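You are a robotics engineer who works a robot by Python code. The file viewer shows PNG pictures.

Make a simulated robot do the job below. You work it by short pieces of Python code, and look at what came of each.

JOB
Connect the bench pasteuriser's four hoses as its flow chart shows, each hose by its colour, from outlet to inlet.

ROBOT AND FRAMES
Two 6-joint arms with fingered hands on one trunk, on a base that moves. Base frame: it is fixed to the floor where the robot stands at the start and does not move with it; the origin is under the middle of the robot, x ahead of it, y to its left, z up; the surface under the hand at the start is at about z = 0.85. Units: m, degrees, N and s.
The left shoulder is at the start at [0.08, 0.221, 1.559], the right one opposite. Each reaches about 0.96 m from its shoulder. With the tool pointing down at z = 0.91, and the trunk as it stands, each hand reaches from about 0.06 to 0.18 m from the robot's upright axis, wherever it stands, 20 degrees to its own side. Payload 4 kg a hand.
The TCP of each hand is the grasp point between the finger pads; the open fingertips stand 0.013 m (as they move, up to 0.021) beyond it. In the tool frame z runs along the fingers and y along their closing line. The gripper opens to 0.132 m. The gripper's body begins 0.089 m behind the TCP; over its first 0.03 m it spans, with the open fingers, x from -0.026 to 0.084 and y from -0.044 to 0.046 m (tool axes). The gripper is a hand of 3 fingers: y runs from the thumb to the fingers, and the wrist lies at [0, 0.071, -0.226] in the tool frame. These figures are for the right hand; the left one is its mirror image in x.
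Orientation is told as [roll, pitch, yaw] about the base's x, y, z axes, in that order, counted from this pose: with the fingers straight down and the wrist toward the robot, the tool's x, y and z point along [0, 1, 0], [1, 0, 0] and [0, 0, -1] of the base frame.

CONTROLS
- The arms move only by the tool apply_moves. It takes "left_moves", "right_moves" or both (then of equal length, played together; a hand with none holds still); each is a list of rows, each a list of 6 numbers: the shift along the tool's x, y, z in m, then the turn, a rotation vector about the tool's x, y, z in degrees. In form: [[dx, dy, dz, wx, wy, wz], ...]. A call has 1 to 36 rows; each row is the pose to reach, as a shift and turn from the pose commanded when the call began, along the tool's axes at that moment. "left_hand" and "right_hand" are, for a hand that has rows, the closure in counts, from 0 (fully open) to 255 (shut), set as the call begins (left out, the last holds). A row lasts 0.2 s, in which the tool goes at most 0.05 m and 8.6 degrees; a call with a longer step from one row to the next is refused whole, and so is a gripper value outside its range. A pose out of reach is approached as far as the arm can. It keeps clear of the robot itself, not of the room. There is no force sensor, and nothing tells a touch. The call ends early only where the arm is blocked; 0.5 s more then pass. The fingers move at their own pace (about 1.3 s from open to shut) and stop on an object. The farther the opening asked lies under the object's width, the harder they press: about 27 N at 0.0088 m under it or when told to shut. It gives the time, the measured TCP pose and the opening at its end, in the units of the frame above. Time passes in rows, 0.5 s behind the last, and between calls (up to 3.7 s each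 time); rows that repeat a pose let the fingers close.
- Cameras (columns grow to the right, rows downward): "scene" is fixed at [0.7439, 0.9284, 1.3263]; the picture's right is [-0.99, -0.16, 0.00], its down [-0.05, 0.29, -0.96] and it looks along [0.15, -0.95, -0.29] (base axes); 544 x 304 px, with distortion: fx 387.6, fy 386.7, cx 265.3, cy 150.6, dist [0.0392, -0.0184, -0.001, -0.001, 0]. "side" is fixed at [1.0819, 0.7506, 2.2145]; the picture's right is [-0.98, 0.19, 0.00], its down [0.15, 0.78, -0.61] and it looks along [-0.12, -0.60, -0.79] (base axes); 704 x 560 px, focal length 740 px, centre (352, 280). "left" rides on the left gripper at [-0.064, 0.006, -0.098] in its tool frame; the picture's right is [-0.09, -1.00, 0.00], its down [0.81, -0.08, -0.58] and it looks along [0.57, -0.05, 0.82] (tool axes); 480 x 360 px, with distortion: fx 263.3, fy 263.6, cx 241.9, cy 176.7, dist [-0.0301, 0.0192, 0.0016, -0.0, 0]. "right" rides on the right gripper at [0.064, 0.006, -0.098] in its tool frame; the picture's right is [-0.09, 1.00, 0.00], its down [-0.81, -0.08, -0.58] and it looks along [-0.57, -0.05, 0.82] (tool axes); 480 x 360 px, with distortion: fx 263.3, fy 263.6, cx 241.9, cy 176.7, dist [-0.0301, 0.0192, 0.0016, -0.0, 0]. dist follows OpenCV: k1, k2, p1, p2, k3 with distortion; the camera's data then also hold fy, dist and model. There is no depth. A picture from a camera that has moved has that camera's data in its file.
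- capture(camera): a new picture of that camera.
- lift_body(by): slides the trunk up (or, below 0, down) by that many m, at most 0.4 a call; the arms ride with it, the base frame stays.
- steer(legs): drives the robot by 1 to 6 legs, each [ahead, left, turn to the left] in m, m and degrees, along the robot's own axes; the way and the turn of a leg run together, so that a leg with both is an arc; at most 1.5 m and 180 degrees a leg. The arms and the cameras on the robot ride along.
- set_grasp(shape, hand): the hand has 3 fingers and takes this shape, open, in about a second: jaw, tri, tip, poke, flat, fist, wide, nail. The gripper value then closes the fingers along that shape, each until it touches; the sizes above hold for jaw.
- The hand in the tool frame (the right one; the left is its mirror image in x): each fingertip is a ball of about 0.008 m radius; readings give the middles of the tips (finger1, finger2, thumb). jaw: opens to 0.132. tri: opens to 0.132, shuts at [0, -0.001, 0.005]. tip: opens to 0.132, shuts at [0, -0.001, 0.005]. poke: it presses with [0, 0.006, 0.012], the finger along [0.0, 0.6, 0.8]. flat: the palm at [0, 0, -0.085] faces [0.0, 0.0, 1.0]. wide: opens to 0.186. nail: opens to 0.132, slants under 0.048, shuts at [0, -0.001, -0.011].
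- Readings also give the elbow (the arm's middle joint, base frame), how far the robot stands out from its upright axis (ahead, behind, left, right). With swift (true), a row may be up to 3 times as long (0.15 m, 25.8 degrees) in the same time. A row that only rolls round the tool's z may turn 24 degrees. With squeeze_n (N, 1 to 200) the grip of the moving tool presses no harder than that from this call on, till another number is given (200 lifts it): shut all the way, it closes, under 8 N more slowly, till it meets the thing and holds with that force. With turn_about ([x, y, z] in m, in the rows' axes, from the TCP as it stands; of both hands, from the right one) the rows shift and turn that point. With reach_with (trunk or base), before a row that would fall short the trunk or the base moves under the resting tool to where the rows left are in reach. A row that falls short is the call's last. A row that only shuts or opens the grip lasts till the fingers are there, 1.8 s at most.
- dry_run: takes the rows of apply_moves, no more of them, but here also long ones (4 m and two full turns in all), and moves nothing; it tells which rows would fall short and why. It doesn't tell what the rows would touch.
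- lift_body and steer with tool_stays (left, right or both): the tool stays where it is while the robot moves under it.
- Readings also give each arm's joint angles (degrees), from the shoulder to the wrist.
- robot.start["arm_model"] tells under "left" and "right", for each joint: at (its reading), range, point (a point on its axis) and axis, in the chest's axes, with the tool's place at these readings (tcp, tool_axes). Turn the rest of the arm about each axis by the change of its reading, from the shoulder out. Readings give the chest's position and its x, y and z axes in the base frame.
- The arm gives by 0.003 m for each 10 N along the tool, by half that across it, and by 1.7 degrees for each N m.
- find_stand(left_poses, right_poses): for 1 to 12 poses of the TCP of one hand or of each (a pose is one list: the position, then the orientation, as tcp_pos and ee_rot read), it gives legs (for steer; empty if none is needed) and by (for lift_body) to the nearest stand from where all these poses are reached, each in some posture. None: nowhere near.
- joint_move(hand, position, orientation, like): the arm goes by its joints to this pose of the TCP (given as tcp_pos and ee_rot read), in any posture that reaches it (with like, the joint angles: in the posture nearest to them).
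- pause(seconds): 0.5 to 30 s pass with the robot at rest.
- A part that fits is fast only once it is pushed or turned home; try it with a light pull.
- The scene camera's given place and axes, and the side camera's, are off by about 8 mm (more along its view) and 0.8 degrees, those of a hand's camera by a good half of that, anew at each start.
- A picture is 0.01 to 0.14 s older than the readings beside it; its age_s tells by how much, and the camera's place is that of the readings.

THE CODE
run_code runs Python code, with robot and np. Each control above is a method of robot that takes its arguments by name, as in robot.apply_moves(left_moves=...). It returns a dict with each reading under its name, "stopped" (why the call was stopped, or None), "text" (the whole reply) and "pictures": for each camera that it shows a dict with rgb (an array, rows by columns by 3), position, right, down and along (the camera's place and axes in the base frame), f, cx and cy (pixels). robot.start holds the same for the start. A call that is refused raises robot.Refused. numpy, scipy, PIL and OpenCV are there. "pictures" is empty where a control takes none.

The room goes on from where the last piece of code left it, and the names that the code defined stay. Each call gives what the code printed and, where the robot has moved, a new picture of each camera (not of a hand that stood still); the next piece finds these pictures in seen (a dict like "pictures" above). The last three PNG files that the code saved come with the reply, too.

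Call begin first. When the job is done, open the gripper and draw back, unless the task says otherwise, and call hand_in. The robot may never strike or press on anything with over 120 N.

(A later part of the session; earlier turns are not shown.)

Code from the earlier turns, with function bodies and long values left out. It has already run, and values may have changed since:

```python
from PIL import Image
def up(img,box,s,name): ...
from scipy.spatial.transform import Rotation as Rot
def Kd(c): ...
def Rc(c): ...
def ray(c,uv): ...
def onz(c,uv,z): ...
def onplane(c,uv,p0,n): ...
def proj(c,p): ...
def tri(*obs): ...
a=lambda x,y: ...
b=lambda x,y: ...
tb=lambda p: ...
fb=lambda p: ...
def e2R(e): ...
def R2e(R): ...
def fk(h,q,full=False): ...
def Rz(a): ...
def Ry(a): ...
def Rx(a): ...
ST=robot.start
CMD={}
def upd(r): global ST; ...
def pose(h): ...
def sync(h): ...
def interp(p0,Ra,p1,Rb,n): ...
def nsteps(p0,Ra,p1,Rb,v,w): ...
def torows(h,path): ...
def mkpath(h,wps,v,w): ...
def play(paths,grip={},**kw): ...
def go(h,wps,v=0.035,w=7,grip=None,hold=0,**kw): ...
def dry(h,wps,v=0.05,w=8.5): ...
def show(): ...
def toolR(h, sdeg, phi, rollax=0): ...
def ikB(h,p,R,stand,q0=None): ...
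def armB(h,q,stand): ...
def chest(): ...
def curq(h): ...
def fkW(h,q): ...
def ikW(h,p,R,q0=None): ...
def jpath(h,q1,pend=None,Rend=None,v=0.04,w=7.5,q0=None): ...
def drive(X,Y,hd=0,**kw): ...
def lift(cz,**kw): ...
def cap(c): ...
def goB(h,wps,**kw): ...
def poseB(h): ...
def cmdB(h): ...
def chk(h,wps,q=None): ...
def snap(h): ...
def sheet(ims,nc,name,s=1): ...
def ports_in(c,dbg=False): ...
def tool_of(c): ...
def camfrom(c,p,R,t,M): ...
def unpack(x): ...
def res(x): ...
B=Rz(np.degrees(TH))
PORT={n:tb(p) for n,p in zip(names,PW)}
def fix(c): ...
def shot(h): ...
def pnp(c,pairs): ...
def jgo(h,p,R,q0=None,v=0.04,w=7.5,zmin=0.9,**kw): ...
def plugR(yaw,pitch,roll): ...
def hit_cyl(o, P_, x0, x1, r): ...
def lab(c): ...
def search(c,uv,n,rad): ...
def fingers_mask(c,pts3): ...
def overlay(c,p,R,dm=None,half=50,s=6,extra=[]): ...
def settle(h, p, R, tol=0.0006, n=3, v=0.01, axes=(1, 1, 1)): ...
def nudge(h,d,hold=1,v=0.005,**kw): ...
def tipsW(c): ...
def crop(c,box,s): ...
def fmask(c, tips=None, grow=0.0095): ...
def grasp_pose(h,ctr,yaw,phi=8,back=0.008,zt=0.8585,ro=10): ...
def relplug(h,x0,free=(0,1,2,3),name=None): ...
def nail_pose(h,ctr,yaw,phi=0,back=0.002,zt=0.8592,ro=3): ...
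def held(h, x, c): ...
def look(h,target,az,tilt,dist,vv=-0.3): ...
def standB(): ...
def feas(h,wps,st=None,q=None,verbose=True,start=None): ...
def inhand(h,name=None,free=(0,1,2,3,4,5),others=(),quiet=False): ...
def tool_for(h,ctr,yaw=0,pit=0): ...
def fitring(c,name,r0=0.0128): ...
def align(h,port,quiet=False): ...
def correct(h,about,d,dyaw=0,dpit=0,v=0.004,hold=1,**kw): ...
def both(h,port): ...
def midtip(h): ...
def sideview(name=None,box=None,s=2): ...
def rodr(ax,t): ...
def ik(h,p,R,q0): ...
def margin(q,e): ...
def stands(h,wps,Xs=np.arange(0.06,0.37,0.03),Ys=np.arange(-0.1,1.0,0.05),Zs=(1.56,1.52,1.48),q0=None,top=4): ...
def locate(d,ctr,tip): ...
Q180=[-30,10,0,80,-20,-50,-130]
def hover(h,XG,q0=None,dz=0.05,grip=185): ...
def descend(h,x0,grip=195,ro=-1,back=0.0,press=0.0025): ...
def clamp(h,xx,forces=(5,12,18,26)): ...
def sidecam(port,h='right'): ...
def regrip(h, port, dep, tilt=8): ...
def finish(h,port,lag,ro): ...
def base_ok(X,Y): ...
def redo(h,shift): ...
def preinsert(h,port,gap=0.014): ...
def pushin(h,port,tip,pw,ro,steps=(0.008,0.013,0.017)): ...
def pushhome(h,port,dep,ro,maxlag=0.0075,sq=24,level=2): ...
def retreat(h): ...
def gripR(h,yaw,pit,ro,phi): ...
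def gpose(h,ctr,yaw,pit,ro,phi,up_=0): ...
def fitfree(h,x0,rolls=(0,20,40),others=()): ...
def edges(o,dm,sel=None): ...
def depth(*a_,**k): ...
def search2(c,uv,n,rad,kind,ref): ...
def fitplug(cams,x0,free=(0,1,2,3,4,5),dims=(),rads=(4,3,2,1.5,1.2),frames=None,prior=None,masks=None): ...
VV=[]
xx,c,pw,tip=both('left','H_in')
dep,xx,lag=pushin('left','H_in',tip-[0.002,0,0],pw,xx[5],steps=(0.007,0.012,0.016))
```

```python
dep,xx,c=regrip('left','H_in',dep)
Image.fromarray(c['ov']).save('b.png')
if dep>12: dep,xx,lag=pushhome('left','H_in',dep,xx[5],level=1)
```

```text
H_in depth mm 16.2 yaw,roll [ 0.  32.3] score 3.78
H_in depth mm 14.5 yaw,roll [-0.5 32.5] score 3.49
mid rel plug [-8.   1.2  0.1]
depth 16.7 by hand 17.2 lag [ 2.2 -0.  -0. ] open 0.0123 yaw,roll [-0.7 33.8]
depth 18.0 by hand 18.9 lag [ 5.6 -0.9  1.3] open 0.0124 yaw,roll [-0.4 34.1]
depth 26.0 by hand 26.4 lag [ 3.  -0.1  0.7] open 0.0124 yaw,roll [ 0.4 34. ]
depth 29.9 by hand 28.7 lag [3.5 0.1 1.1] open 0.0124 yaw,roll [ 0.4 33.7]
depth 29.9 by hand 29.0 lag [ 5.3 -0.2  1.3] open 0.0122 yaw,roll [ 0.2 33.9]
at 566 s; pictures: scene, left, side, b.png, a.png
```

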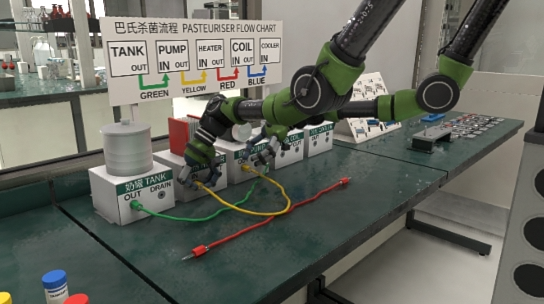

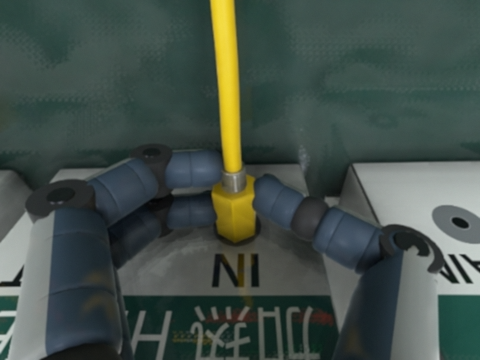

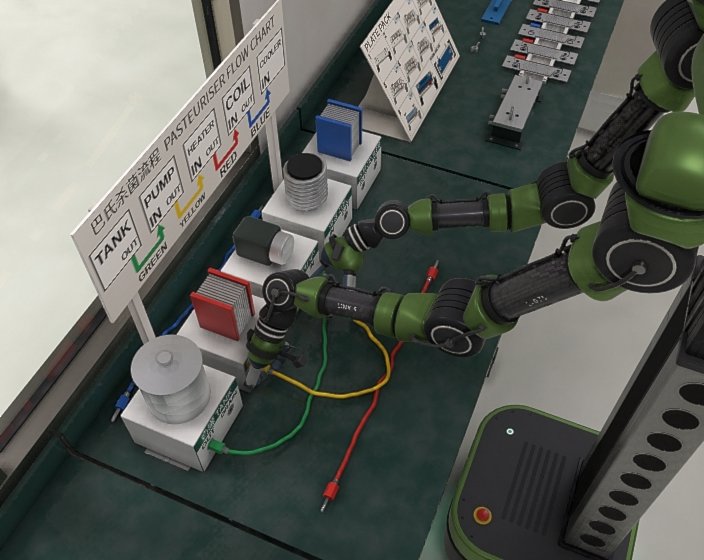

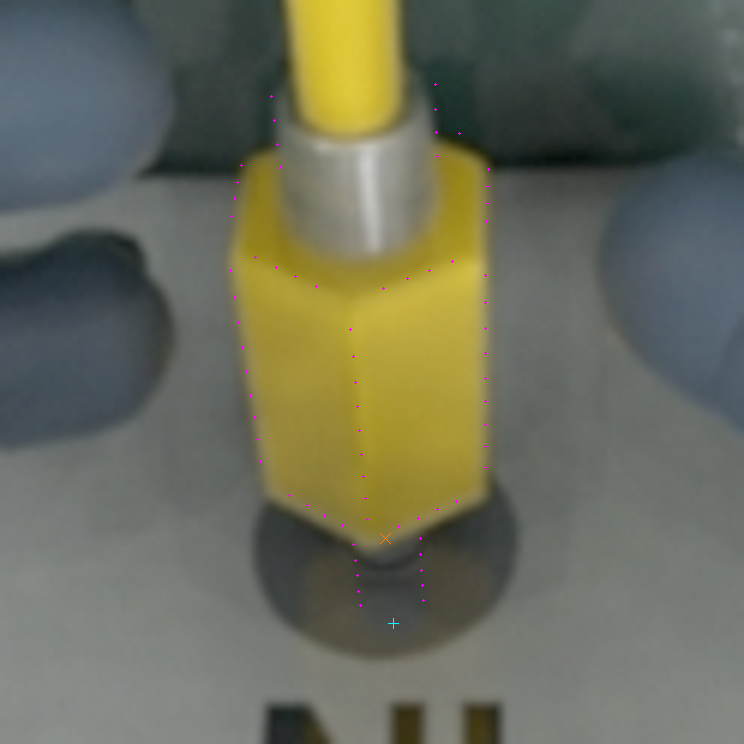

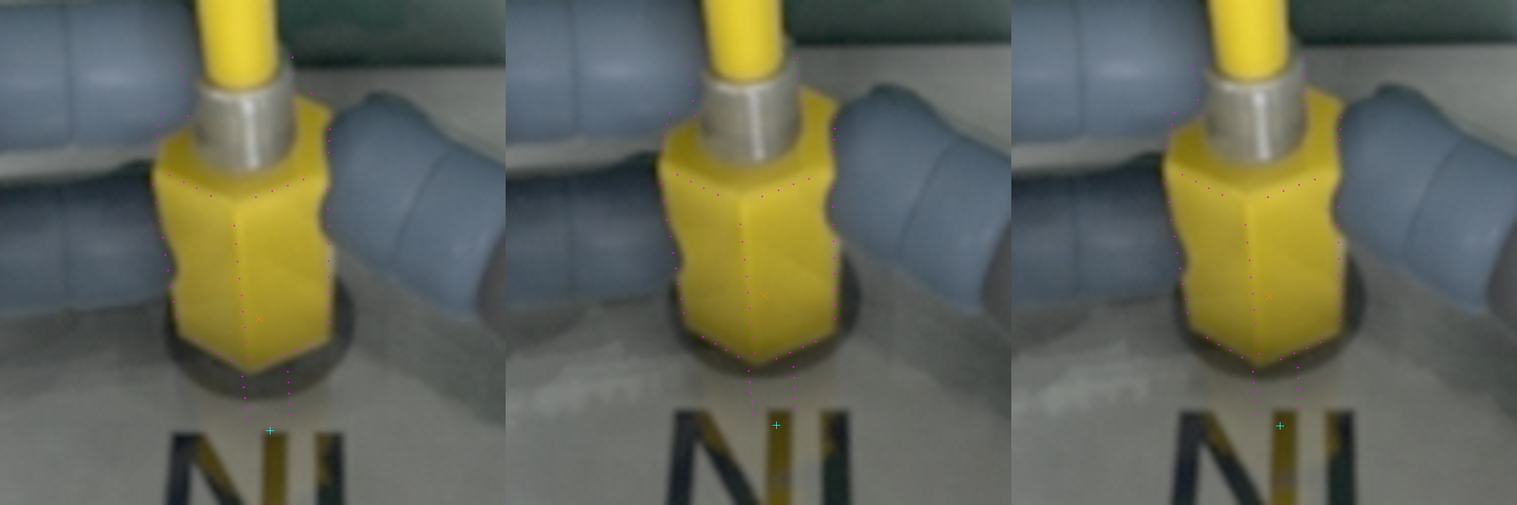

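```python
finish('left','H_in',lag*[1,.5,.5],xx[5])
retreat('left')
goB('right',[([0.85,0.33,1.04],toolR('right',55,42)),([0.78,0.08,1.10],toolR('right',10,28))],v=0.03)
d=sideview('b.png',(180,230,520,540),3.3)
```

```text
H_in depth mm 28.5 yaw,roll [-0.4 34. ] score 3.85
H_in depth mm 29.0 yaw,roll [ 0.3 33.7] score 3.84
hand went back 3.1
at 582 s; pictures: scene, right, left, side, a.png, b.png
```

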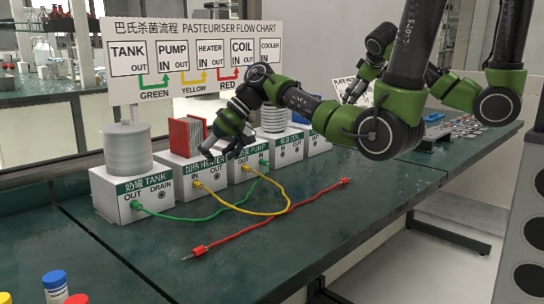

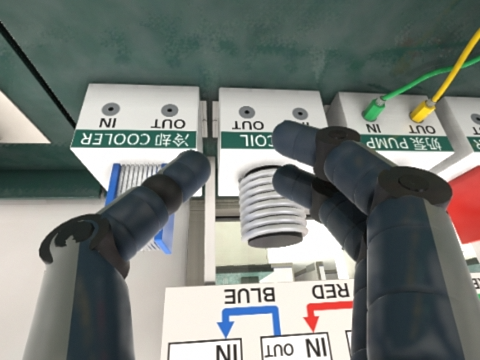

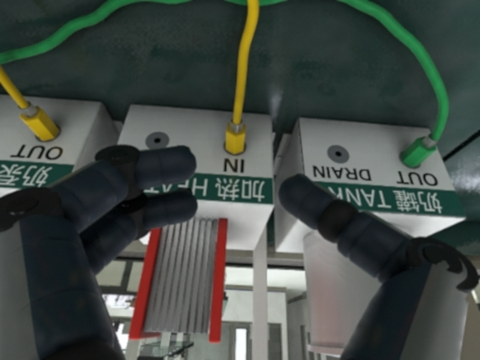

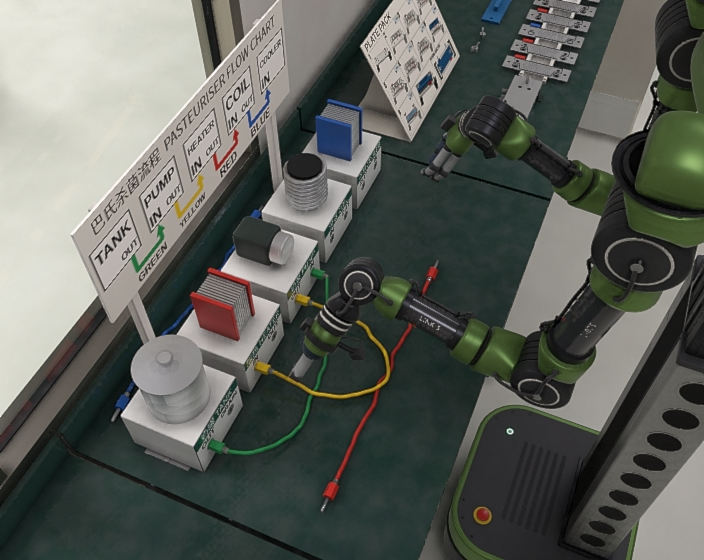

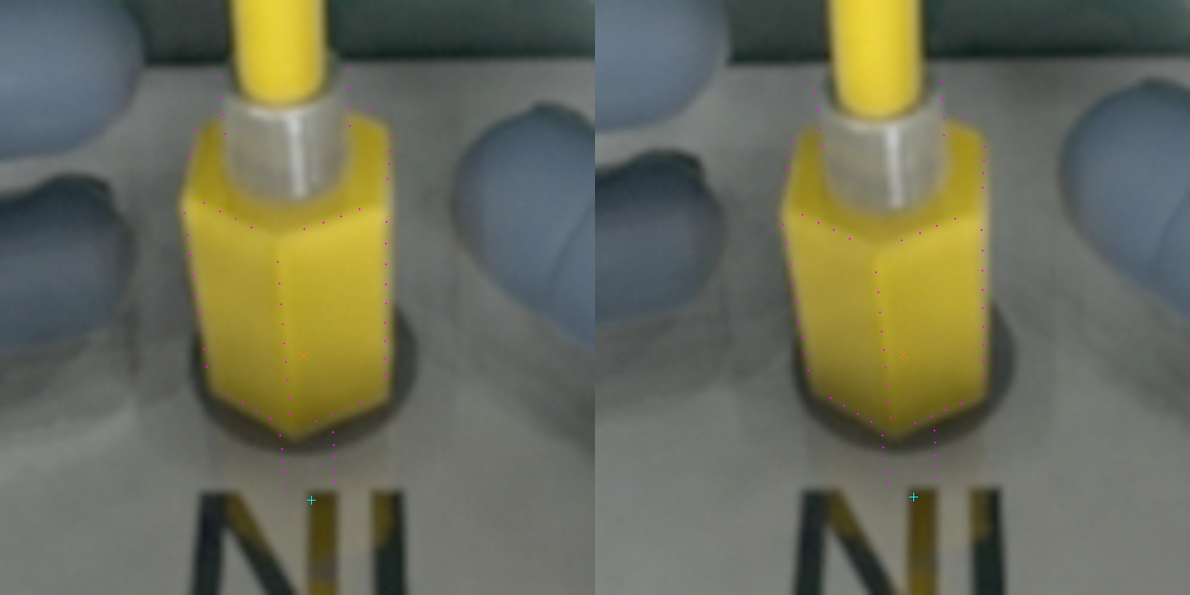

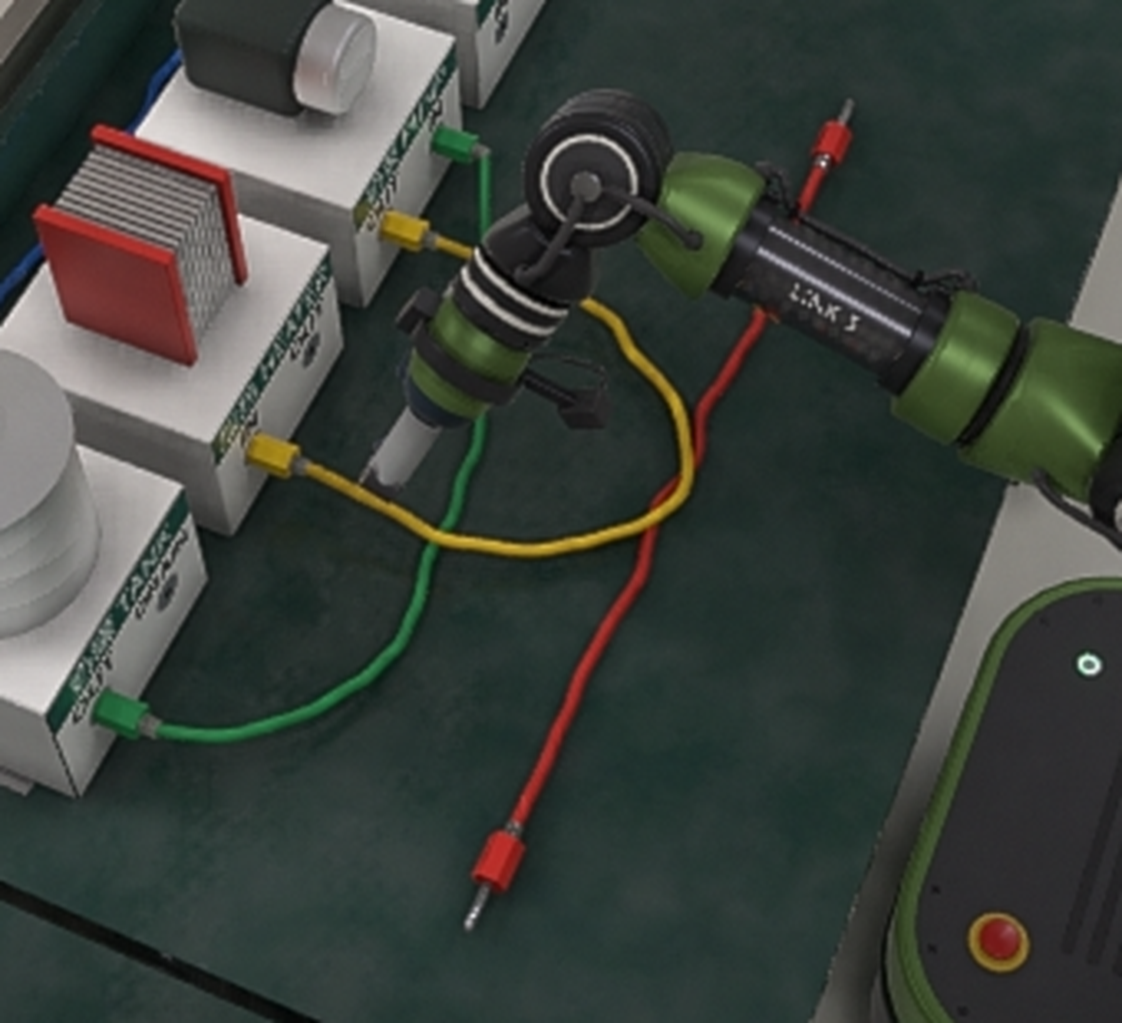

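```python
XG=locate(d,(330.5,490.5),(321.8,510.5));print(XG)
gp,gR=nail_pose('left',XG,XG[3],back=0,ro=-1)
W=[(gp+[0,0,0.05],gR),(gp-[0,0,.003],gR),([0.66,0.75,0.875],toolR('left',92,0,-8)),([0.66,0.68,0.95],toolR('left',92,0,-22)),([0.74,0.52,0.97],toolR('left',85,0,-30)),([0.80,0.47,0.97],toolR('left',45,0,-15)),([0.88,0.498,0.93],toolR('left',0,0)),([0.95,0.498,0.89],toolR('left',0,5))]
for n in(3,5,8): print(n,stands('left',W[:n],Ys=np.arange(0.1,0.5,0.05),Zs=(1.58,1.55,1.52),q0=[30,20,0,60,-30,-110,-30],top=5))
```

```text
[ 0.7239  0.7487  0.859  91.3467  0.      0.    ]
3 [(6.8, 7.7, 0.36, 0.2, 1.58), (3.7, 4.2, 0.33, 0.25, 1.58), (2.6, 3.3, 0.36, 0.25, 1.58), (2.6, 3.0, 0.3, 0.25, 1.58), (2.4, 3.3, 0.33, 0.2, 1.55)]
5 [(6.8, 7.7, 0.36, 0.2, 1.58), (3.7, 4.2, 0.33, 0.25, 1.58), (2.6, 3.3, 0.36, 0.25, 1.58), (2.6, 3.0, 0.3, 0.25, 1.58), (2.4, 3.3, 0.33, 0.2, 1.55)]
8 [(2.6, 3.5, 0.36, 0.2, 1.58), (0.9, 1.4, 0.33, 0.25, 1.58), (0.2, 0.9, 0.36, 0.25, 1.58), (-0.8, 0.0, 0.3, 0.2, 1.55)]
at 582 s; pictures: none, as the robot has not moved
```

```python
gp,gR=nail_pose('right',XG,XG[3],back=0,ro=-1)
W=[(gp+[0,0,0.09],gR),(gp-[0,0,.003],gR),([0.66,0.75,0.875],toolR('right',92,0)),([0.66,0.68,0.95],toolR('right',92,0)),([0.74,0.52,0.97],toolR('right',85,0)),([0.80,0.47,0.97],toolR('right',45,0)),([0.88,0.498,0.93],toolR('right',0,0)),([0.95,0.498,0.89],toolR('right',0,5))]
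print(stands('right',W,Ys=np.arange(0.3,0.52,0.05),Zs=(1.56,1.52,1.48),q0=Q180,top=8))
for st in[(0.33,0.5,0,1.52)]:
    for az,xt in((85,0.89),(75,0.905),(68,0.91)):
        print(az,ikB('left',[xt,0.498+0.148,0.96],toolR('left',-az,55),st,[-10,10,0,80,30,-40,-150]))
```

```text
[(2.4, 4.1, 0.36, 0.5, 1.52), (-0.0, 1.6, 0.33, 0.5, 1.48)]
85 (array([  15.0633,    5.1305,    0.    ,   80.9239,   60.974 ,  -56.5685, -172.    ]), np.float64(71.3113144310164))
75 (array([  12.8668,    1.7463,    0.    ,   84.8355,   56.3152,  -46.4195, -172.    ]), np.float64(38.149889748259305))
68 (array([  10.9014,   -0.9718,    0.    ,   87.8254,   50.8434,  -39.3594, -172.    ]), np.float64(7.020671354428889))
at 582 s; pictures: none, as the robot has not moved
```

```python
for st in[(0.25,0.5,0,1.52),(0.33,0.5,0,1.50),(0.18,0.65,0,1.52)]:
    q=np.array(Q180,float)
    for p,R in W:
        q,e=ikB('right',p,R,st,q);print(st,np.round(p,2),q.round(0),round(e,1))
```

```text
(0.25, 0.5, 0, 1.52) [0.72 0.75 0.94] [ -56.   31.    0.   55.  -36.  -65. -116.] 0.0
(0.25, 0.5, 0, 1.52) [0.72 0.75 0.84] [-56.  48.   0.  12. -53. -41. -88.] 61.3
(0.25, 0.5, 0, 1.52) [0.66 0.75 0.88] [ -61.   28.    0.   51.  -39.  -62. -107.] 0.0
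(0.25, 0.5, 0, 1.52) [0.66 0.68 0.95] [ -57.   15.    0.   83.  -33.  -75. -123.] 0.0
(0.25, 0.5, 0, 1.52) [0.74 0.52 0.97] [ -36.    6.    0.   97.  -26.  -73. -138.] 0.0
(0.25, 0.5, 0, 1.52) [0.8  0.47 0.97] [ -30.   16.    0.   84.  -38.  -88. -108.] 0.0
(0.25, 0.5, 0, 1.52) [0.88 0.5  0.93] [-28.  54.   0.  12. -35. -88. -54.] 3.6
(0.25, 0.5, 0, 1.52) [0.95 0.5  0.89] [-26.  66.   0.  12. -37. -72. -45.] 66.9
(0.33, 0.5, 0, 1.5) [0.72 0.75 0.94] [ -63.   23.    0.   72.  -36.  -76. -115.] 0.0
(0.33, 0.5, 0, 1.5) [0.72 0.75 0.84] [ -63.   26.    0.   51.  -41.  -62. -104.] 0.0
(0.33, 0.5, 0, 1.5) [0.66 0.75 0.88] [ -69.   20.    0.   67.  -38.  -73. -106.] 0.0
(0.33, 0.5, 0, 1.5) [0.66 0.68 0.95] [ -66.    9.    0.   94.  -35.  -84. -118.] 0.0
(0.33, 0.5, 0, 1.5) [0.74 0.52 0.97] [ -44.   -3.    0.  111.  -29.  -81. -134.] 0.0
(0.33, 0.5, 0, 1.5) [0.8  0.47 0.97] [ -35.    6.    0.  101.  -40.  -97. -108.] 0.0
(0.33, 0.5, 0, 1.5) [0.88 0.5  0.93] [ -32.   28.    0.   63.  -36. -111.  -65.] 0.0
(0.33, 0.5, 0, 1.5) [0.95 0.5  0.89] [-29.  41.   0.  32. -36. -92. -54.] 0.0
(0.18, 0.65, 0, 1.52) [0.72 0.75 0.94] [ -39.   19.    0.   74.  -27.  -62. -136.] 0.0
(0.18, 0.65, 0, 1.52) [0.72 0.75 0.84] [ -39.   23.    0.   53.  -34.  -47. -125.] 0.0
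(0.18, 0.65, 0, 1.52) [0.66 0.75 0.88] [ -44.   13.    0.   73.  -30.  -58. -128.] 0.0
(0.18, 0.65, 0, 1.52) [0.66 0.68 0.95] [ -37.    5.    0.   96.  -23.  -68. -142.] 0.0
(0.18, 0.65, 0, 1.52) [0.74 0.52 0.97] [ -13.    6.    0.   97.  -13.  -66. -160.] 0.0
(0.18, 0.65, 0, 1.52) [0.8  0.47 0.97] [ -11.   18.    0.   81.  -33.  -77. -123.] 0.0
(0.18, 0.65, 0, 1.52) [0.88 0.5  0.93] [-13.  56.   0.  12. -39. -78. -65.] 33.7
(0.18, 0.65, 0, 1.52) [0.95 0.5  0.89] [-12.  69.   0.  12. -43. -59. -53.] 106.3
at 582 s; pictures: none, as the robot has not moved
```

```python
k=VV[0]
for nm,uv in{'left foot end inner':(104,166),'left foot outer':(62,166),'right foot inner':(378,156),'right outer':(416,156),'left back inner':(104,30)}.items(): print(nm,[tb(onz(k,uv,z))[:2].round(3) for z in(0.04,0.09)])
up(k['rgb'],(0,0,480,360),2.2,'a.png')
```

```text
left foot end inner [array([0.565, 0.807]), array([0.555, 0.785])]
left foot outer [array([0.57 , 0.935]), array([0.56 , 0.906])]
right foot inner [array([ 0.566, -0.106]), array([ 0.557, -0.074])]
right outer [array([ 0.562, -0.247]), array([ 0.553, -0.207])]
left back inner [array([1.038, 0.818]), array([1.001, 0.796])]
at 582 s; pictures: a.png
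```

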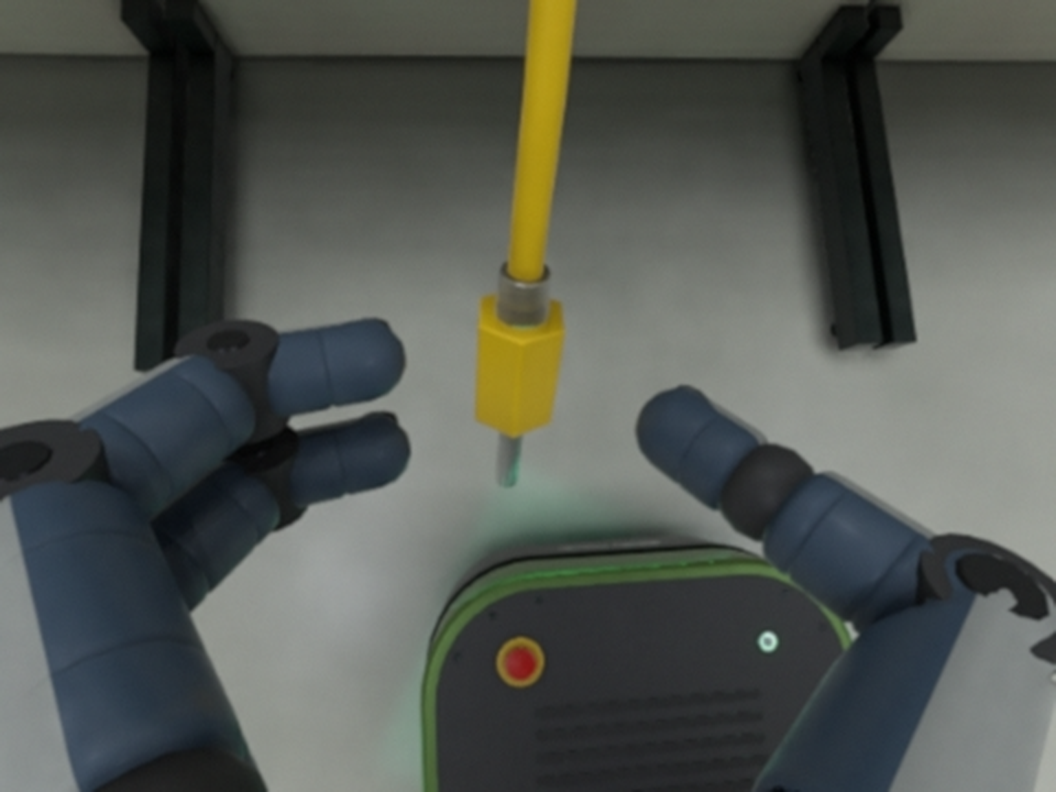

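```python
w=[([0.72,0.76,1.13],toolR('left',20,25))];ok,q=feas('left',w);assert ok
goB('left',w)
upd(robot.set_grasp(shape='nail',hand='right'))
drive(0.33,0.487,0);lift(1.50);show()
c=hover('right',XG,Q180)
```

```text
left [0.29 0.3  0.25 1.52] [0.72 0.76 1.13] [  26.   -1.    0.  131.  -38.  -98. -103.] 0.0 True
left B [0.7614 0.951  1.1093] rot [ 25.    0.1 -70. ] open 0.0353 q [26.2, -1.5, 0.0, 130.9, -37.5, -97.8, -103.3]
right B [0.8197 0.2718 1.0796] rot [-28.1  -0.1 100. ] open 0.132 q [-10.3, -7.7, 0.0, 130.5, -40.2, -93.7, -92.7]
robot B [0.3298 0.4915] 0.04516820549254419 chest z 1.5029 t 588.3
at 594 s; pictures: scene, right, left, side
```

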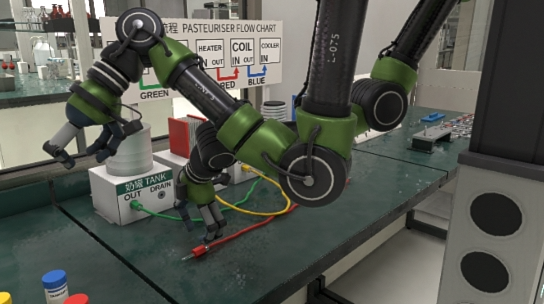

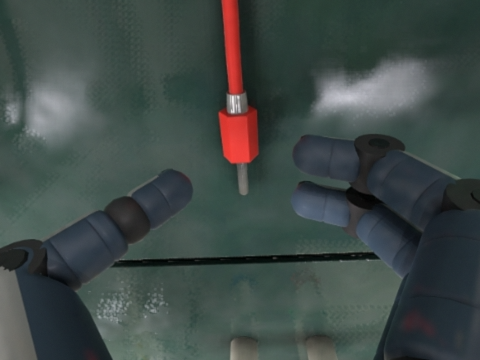

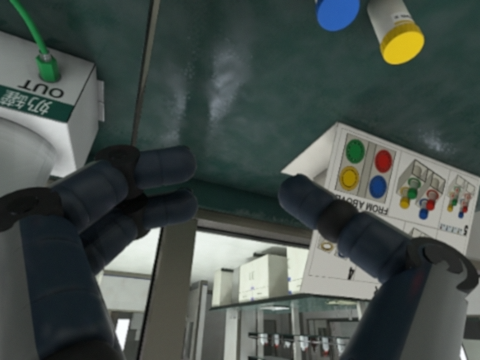

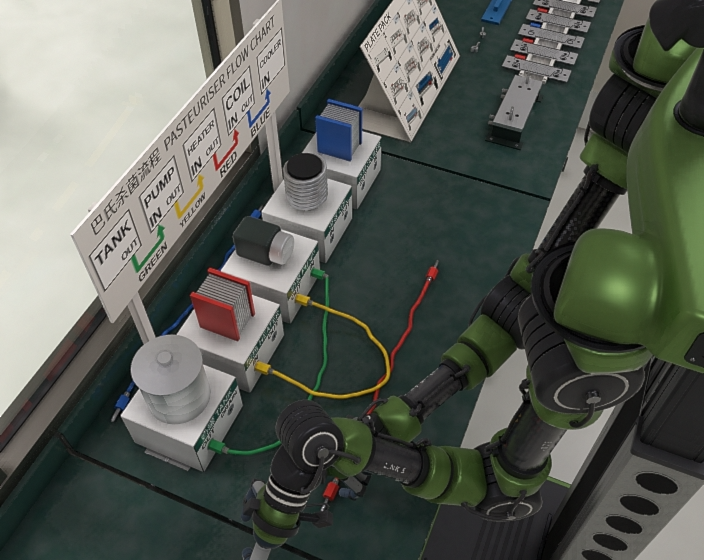

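```python
xx,c=descend('right',XG,back=0.0005);Image.fromarray(c['ov']).save('a.png');print(ST['right_fingertips'],poseB('right')[0],cmdB('right')[0])
```

```text
plug [ 0.7241  0.7489  0.859  90.0235  0.      0.    ] 0.27 tips [[-12.9, 26.4, 50.1], [11.3, 27.9, 49.6], [0.7, -25.4, 51.6]] open 0.0367
plug [ 0.7251  0.748   0.8579 89.984   0.      0.    ] 0.41 tips [[-11.5, 24.9, 13.3], [11.8, 24.3, 14.7], [-0.1, -24.5, 16.0]] open 0.0311
corr [  0.4  -0.7 -14.8] -0.2
plug [ 0.724   0.7484  0.8579 89.9333  0.      0.    ] 0.4 tips [[-11.6, 22.4, -1.2], [12.1, 23.0, 0.3], [-0.0, -25.3, 2.1]] open 0.0317
[[0.0121, 0.0231, -0.0101], [-0.0116, 0.0238, -0.0115], [0.0003, -0.0246, -0.0122]] [0.7245 0.7476 0.8464] [0.7258 0.7479 0.8447]
at 599 s; pictures: scene, right, side, a.png
```

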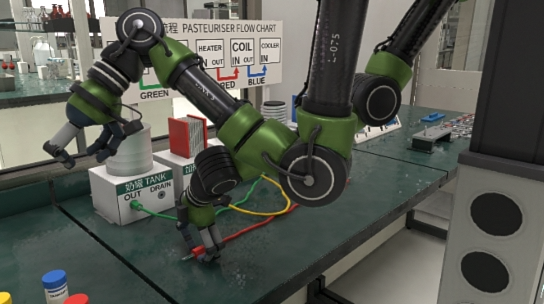

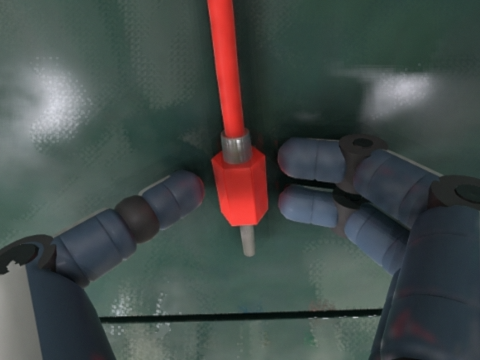

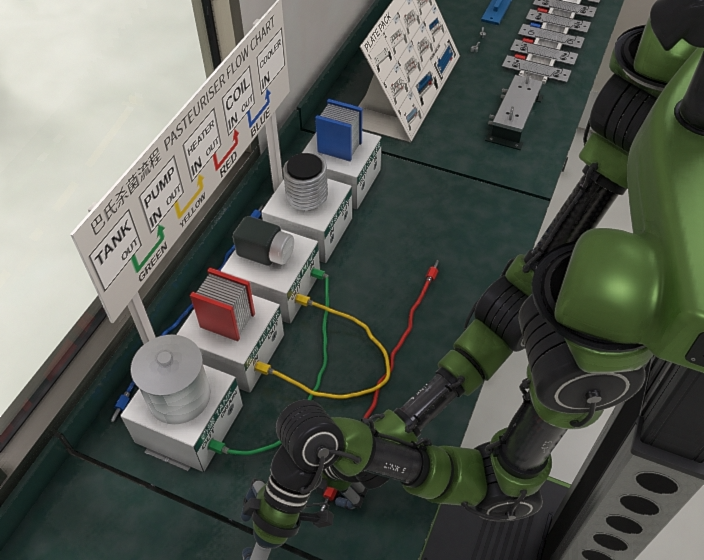

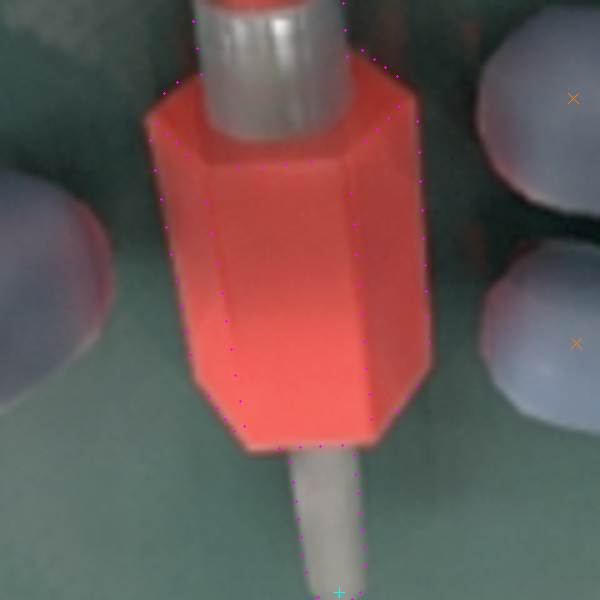

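```python
xx,c=clamp('right',xx)
if ST['right_opening']>0.012:
    goB('right',[([0.645,0.75,0.865],toolR('right',90,0,-1))],v=0.012)
    goB('right',[([0.635,0.72,0.93],toolR('right',95,0))],v=0.012)
    xx,c=inhand('right')
```

```text
plug [ 0.7259  0.7479  0.8589 89.9804  0.      0.    ] 0.31 tips [[-10.2, 15.6, -1.0], [13.8, 15.9, -1.2], [1.6, -17.5, 2.0]] open 0.0189
plug [ 0.7267  0.747   0.8628 90.552  -0.7328  3.22  ] 0.31 tips [[-10.5, 15.9, 0.5], [12.9, 16.2, 0.2], [0.4, -17.1, 3.4]] open 0.0184
plug [ 0.7263  0.7472  0.8626 90.4642 -1.6548  4.2786] 0.33 tips [[-10.8, 15.5, 0.9], [12.7, 15.0, -0.1], [0.6, -16.5, 3.6]] open 0.0169
plug [ 0.7265  0.7474  0.8625 90.4174 -2.1617  7.0595] 0.36 tips [[-11.2, 15.5, 0.6], [12.7, 15.2, 1.8], [0.5, -16.3, 3.7]] open 0.0164
plug [ 0.7264  0.7477  0.8624 90.522  -1.6893  7.6612] 0.3 tips [[-12.6, 14.4, 2.3], [11.8, 13.8, 1.0], [0.2, -15.3, 3.7]] open 0.0155
OFF right [ 0.0101  0.0286 -0.064 ] 4.850805457231897
plug [ 0.645   0.7486  0.8761 91.2173 -1.6859  8.699 ] 0.32 tips [[-12.5, 14.4, 2.4], [11.9, 13.8, 1.0], [0.2, -15.3, 3.6]] open 0.0155
at 612 s; pictures: scene, right, side, a.png
```

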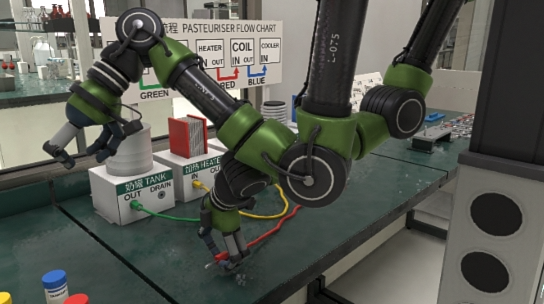

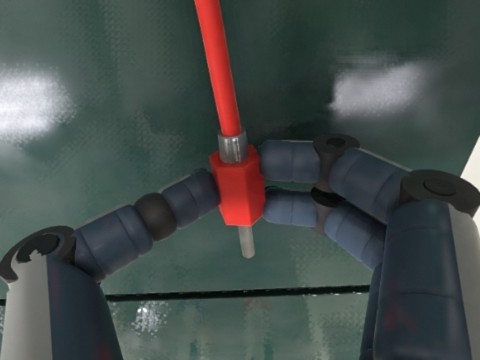

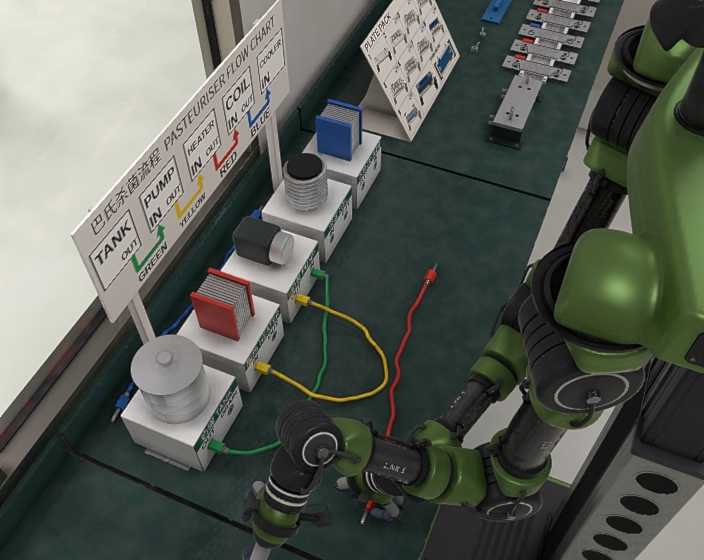

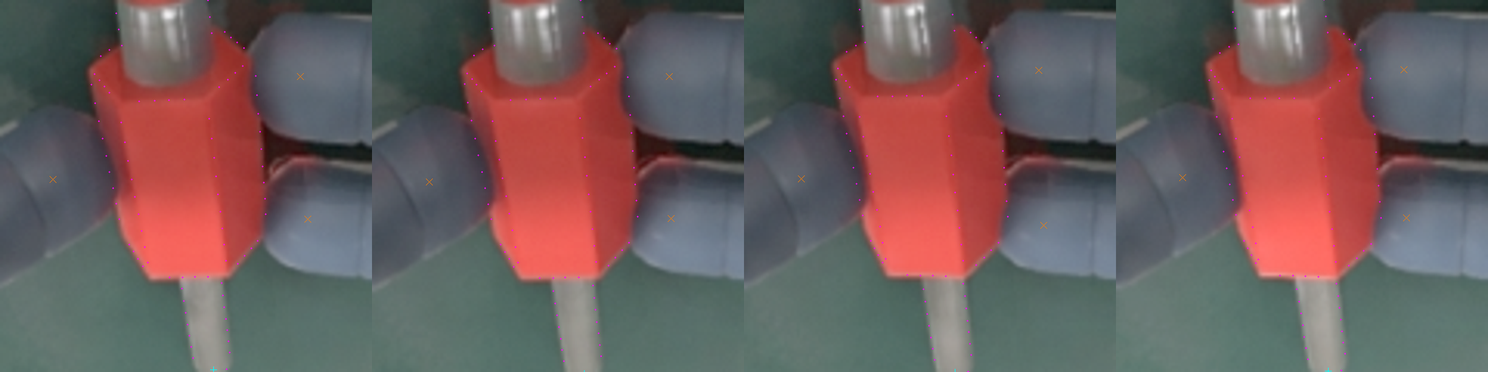

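```python
sync('right')
print(dry('right',[(fb([0.635,0.72,0.93]),B@toolR('right',95,0))]))
print(ST['left_elbow'],tb(ST['left_elbow']),tb(ST['right_elbow']))
print(armB('right',curq('right'),standB())[3:].round(3),armB('left',curq('left'),standB())[3:].round(3))
```

```text
right hand would fall short: row 1, 2 (row 1: the arm would meet the other arm; short by 0.035 m and 2.0 degrees; the last pose is in reach with the trunk moved by 0.05 m; with reach_with the robot looks for a place from which the rows are in reach)
right fingertips at the last pose, as now bent (base frame): [[0.912, 0.229, 0.941], [0.924, 0.25, 0.941], [0.944, 0.225, 0.942]]
[0.7663, 0.3489, 1.1254] [0.4333 0.7219 1.1254] [0.4614 0.4278 1.1619]
[[0.464 0.431 1.166]
 [0.497 0.53  1.117]
 [0.57  0.75  1.093]
 [0.616 0.75  1.04 ]] [[0.436 0.725 1.127]
 [0.533 0.773 1.167]
 [0.694 0.852 1.316]
 [0.7   0.902 1.267]]
at 612 s; pictures: scene, side
```

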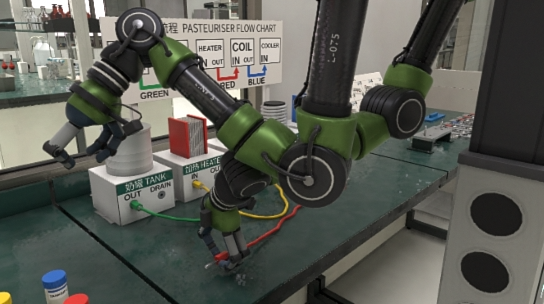

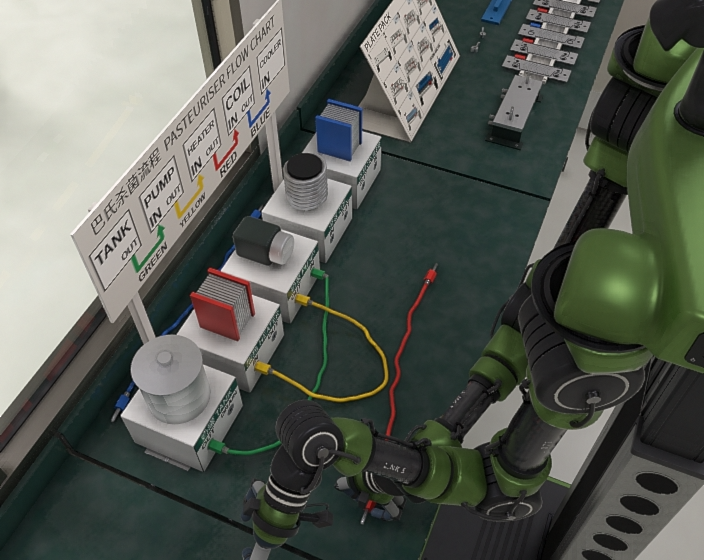

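```python
def jq(h,q1,zmin=1.05):
    path=jpath(h,np.array(q1,float));Z=min(a_[2] for a_,b_ in path);print('end',tb(path[-1][0]),'zmin',Z);assert Z>zmin
    return play({h:path})
q=curq('left');q[[0,1,3]]=[75,22,112];jq('left',q)
goB('right',[([0.635,0.72,0.93],toolR('right',95,0))],v=0.012)
xx,c=inhand('right')
goB('right',[([0.66,0.62,0.95],toolR('right',97,0))],v=0.012)
xx,c=inhand('right')
```

```text
end [0.4937 1.2756 1.1831] zmin 1.1128122922196917
OFF left [ 0.2242 -0.213  -0.0588] 34.10798481382295
OFF right [ 0.0095  0.0293 -0.0636] 4.8705948012912605
plug [ 0.645   0.7485  0.8762 91.2263 -1.5362  8.7828] 0.32 tips [[-12.4, 14.4, 2.2], [12.0, 13.8, 0.9], [0.3, -15.3, 3.4]] open 0.0155
OFF right [-0.002  0.026 -0.063] 5.232756862578782
plug [ 0.6591  0.6475  0.8967 92.8033 -2.3376  8.8959] 0.36 tips [[-12.7, 14.5, 3.0], [11.7, 13.8, 1.4], [0.1, -15.2, 4.0]] open 0.0155
at 617 s; pictures: scene, right, left, side
```

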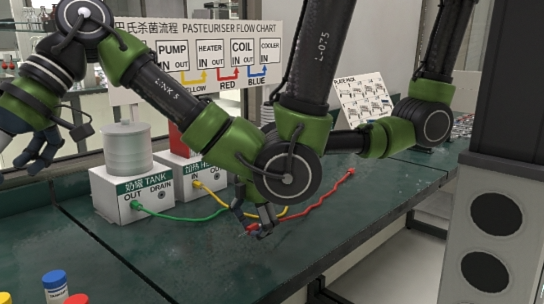

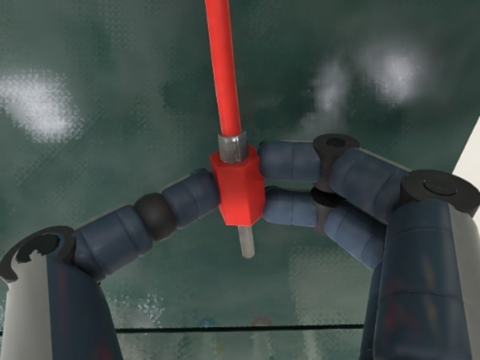

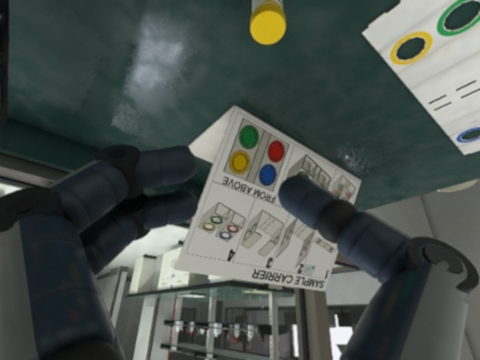

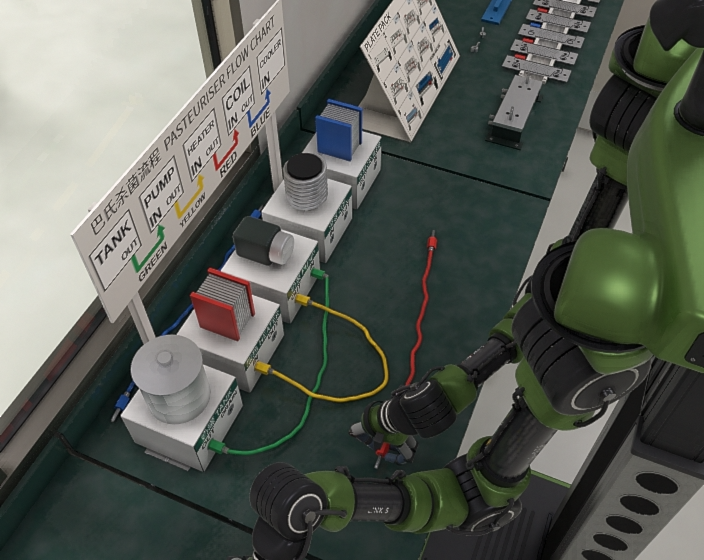

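```python
def play(paths,grip={},**kw):
    n=max(len(p) for p in paths.values())
    paths={h:p+[p[-1]]*(n-len(p)) for h,p in paths.items()}
    for i in range(0,n,36):
        args={h+'_moves':torows(h,p[i:i+36]) for h,p in paths.items()}
        if i==0: args.update({h+'_hand':int(g) for h,g in grip.items()})
        r=upd(robot.apply_moves(**args,**kw));bad=bool(r['stopped'])
        for h,p in paths.items():
            CMD[h]=p[min(i+36,n)-1]
            e=np.linalg.norm(pose(h)[0]-CMD[h][0]);ea=np.degrees(Rot.from_matrix(pose(h)[1].T@CMD[h][1]).magnitude())
            if e>0.012 or ea>3: bad=True;print('OFF',h,tb(pose(h)[0]-CMD[h][0]),ea)
        if bad:
            for h in paths: sync(h)
            raise RuntimeError(str(r['stopped'])+' | '+'\n'.join(l for l in r['text'].split('\n') if 'short' in l or 'stop' in l))
    return r
for h in('left','right'): sync(h)
show()
q=curq('left');q[[0,1,3]]=[75,20,114]
path=jpath('left',q);print(robot.dry_run(left_moves=torows('left',path))['text'])
```

```text
left B [0.7188 1.0644 1.125 ] rot [ 26.4   0.5 -55.2] open 0.0353 q [41.2, 5.2, 0.0, 125.7, -37.6, -97.7, -103.4]
right B [0.6581 0.6462 0.8871] rot [   0.1    0.9 -178.2] open 0.0155 q [-65.0, 4.9, 0.0, 88.1, -37.2, -75.4, -112.7]
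robot B [0.3298 0.4915] 0.04516820549254419 chest z 1.5023 t 617.5
every row is in reach
left fingertips at the last pose, as now bent (base frame): [[1.122, 0.731, 1.179], [1.14, 0.743, 1.191], [1.101, 0.781, 1.186]]
at 617 s; pictures: scene, side
```

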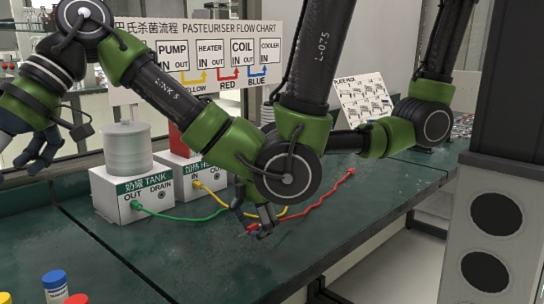

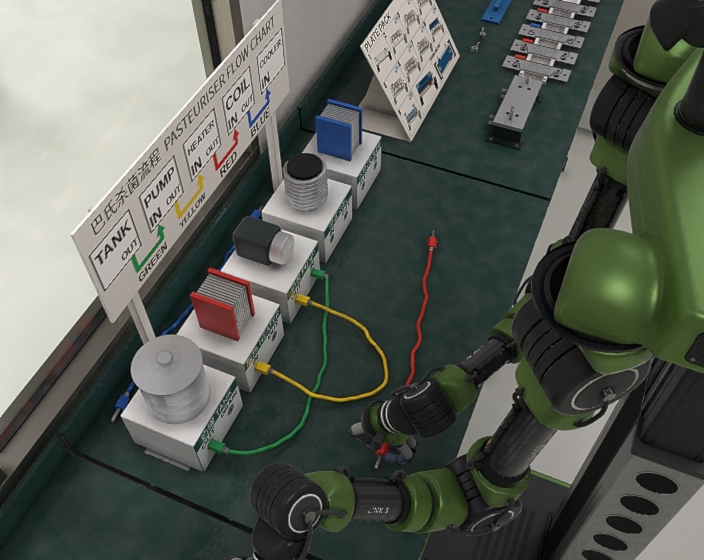

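```python
play({'left':path})
w=[([0.66,0.56,0.91],toolR('right',95,0)),([0.68,0.49,0.94],toolR('right',93,0))]
ok,q=feas('right',w);assert ok
goB('right',w,v=0.012)
xx,c=inhand('right')
```

```text
right [0.33 0.49 0.05 1.5 ] [0.66 0.56 0.91] [ -58.   -7.    0.  105.  -32.  -74. -125.] 0.0 True
right [0.33 0.49 0.05 1.5 ] [0.68 0.49 0.94] [ -47.  -13.    0.  116.  -28.  -74. -135.] 0.0 True
plug [ 0.6838  0.4931  0.9491 94.7268 -2.6631  9.7054] 0.38 tips [[-11.4, 15.1, 1.6], [12.1, 14.0, 1.9], [-0.3, -15.8, 4.6]] open 0.0153
at 624 s; pictures: scene, right, left, side
```

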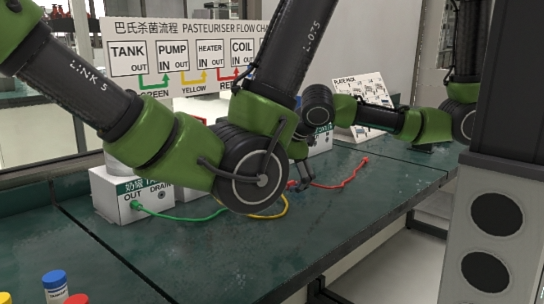

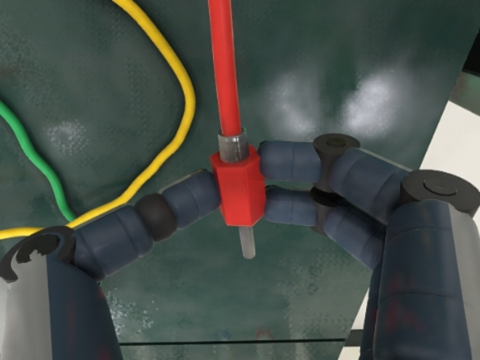

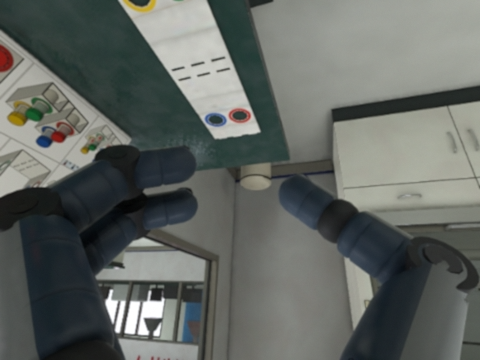

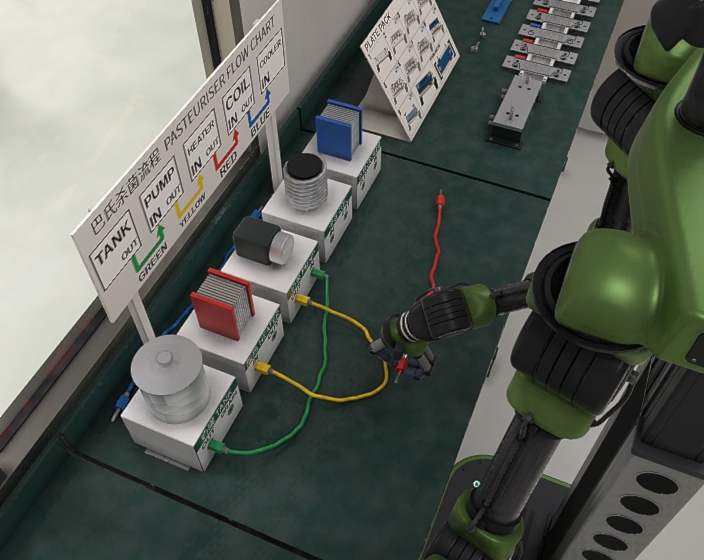

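```python
w=[([0.76,0.48,0.965],toolR('right',62,0)),([0.84,0.49,0.955],toolR('right',25,0)),([0.88,0.498,0.92],toolR('right',0,0))]
ok,q=feas('right',w);assert ok
goB('right',w,v=0.014,w=4)
xx,c=inhand('right')
def preinsert(h,port,gap=0.014,pt=0.5):
    p,R=tool_for(h,PORT[port]-[0.044+gap,0,0],0,pt)
    w=[(p-[0.008,0,-0.012],R),(p,R)]
    ok,q=feas(h,w+[(p+[0.034,0,0],R)],verbose=False);assert ok,q
    goB(h,w,v=0.01,w=4,hold=1)
    ov=[]
    for k,g in enumerate((0.007,0.005,0.005)):
        xx,c,pw,tip=align(h,port);ov.append(c['ov']);e=pw-tip
        if k>0 and max(abs(e[1]),abs(e[2]))<0.0007 and abs(xx[3])<1.5 and abs(xx[4]-pt)<1.5: break
        if k==2: break
        correct(h,tip,[e[0]-g,e[1],e[2]],-xx[3],-0.7*(xx[4]-pt))
    sheet(ov,3,'a.png',0.68);print(R2e(poseB(h)[1]));return xx,c,pw,tip
xx,c,pw,tip=preinsert('right','H_out')
```

```text
right [0.33 0.49 0.05 1.5 ] [0.76  0.48  0.965] [ -40.   -0.    0.  107.  -37.  -90. -117.] 0.0 True
right [0.33 0.49 0.05 1.5 ] [0.84  0.49  0.955] [ -35.   17.    0.   83.  -41. -105.  -89.] 0.0 True
right [0.33 0.49 0.05 1.5 ] [0.88  0.498 0.92 ] [ -32.   29.    0.   59.  -35. -109.  -63.] 0.0 True
plug [ 0.8839  0.4998  0.9288  1.8071 -4.0575 12.2114] 0.32 tips [[-12.6, 15.0, 4.0], [11.5, 14.3, 2.1], [-0.9, -15.1, 3.9]] open 0.0155
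Traceback (most recent call last):
  File "code114", line 18, in <module>
    xx,c,pw,tip=preinsert('right','H_out')
                ~~~~~~~~~^^^^^^^^^^^^^^^^^
  File "code114", line 9, in preinsert
    ok,q=feas(h,w+[(p+[0.034,0,0],R)],verbose=False);assert ok,q
                                                            ^^
AssertionError: [-28.3756  56.3133   0.      12.5    -30.8234 -86.9455 -53.0796]
at 630 s; pictures: scene, right, side
```

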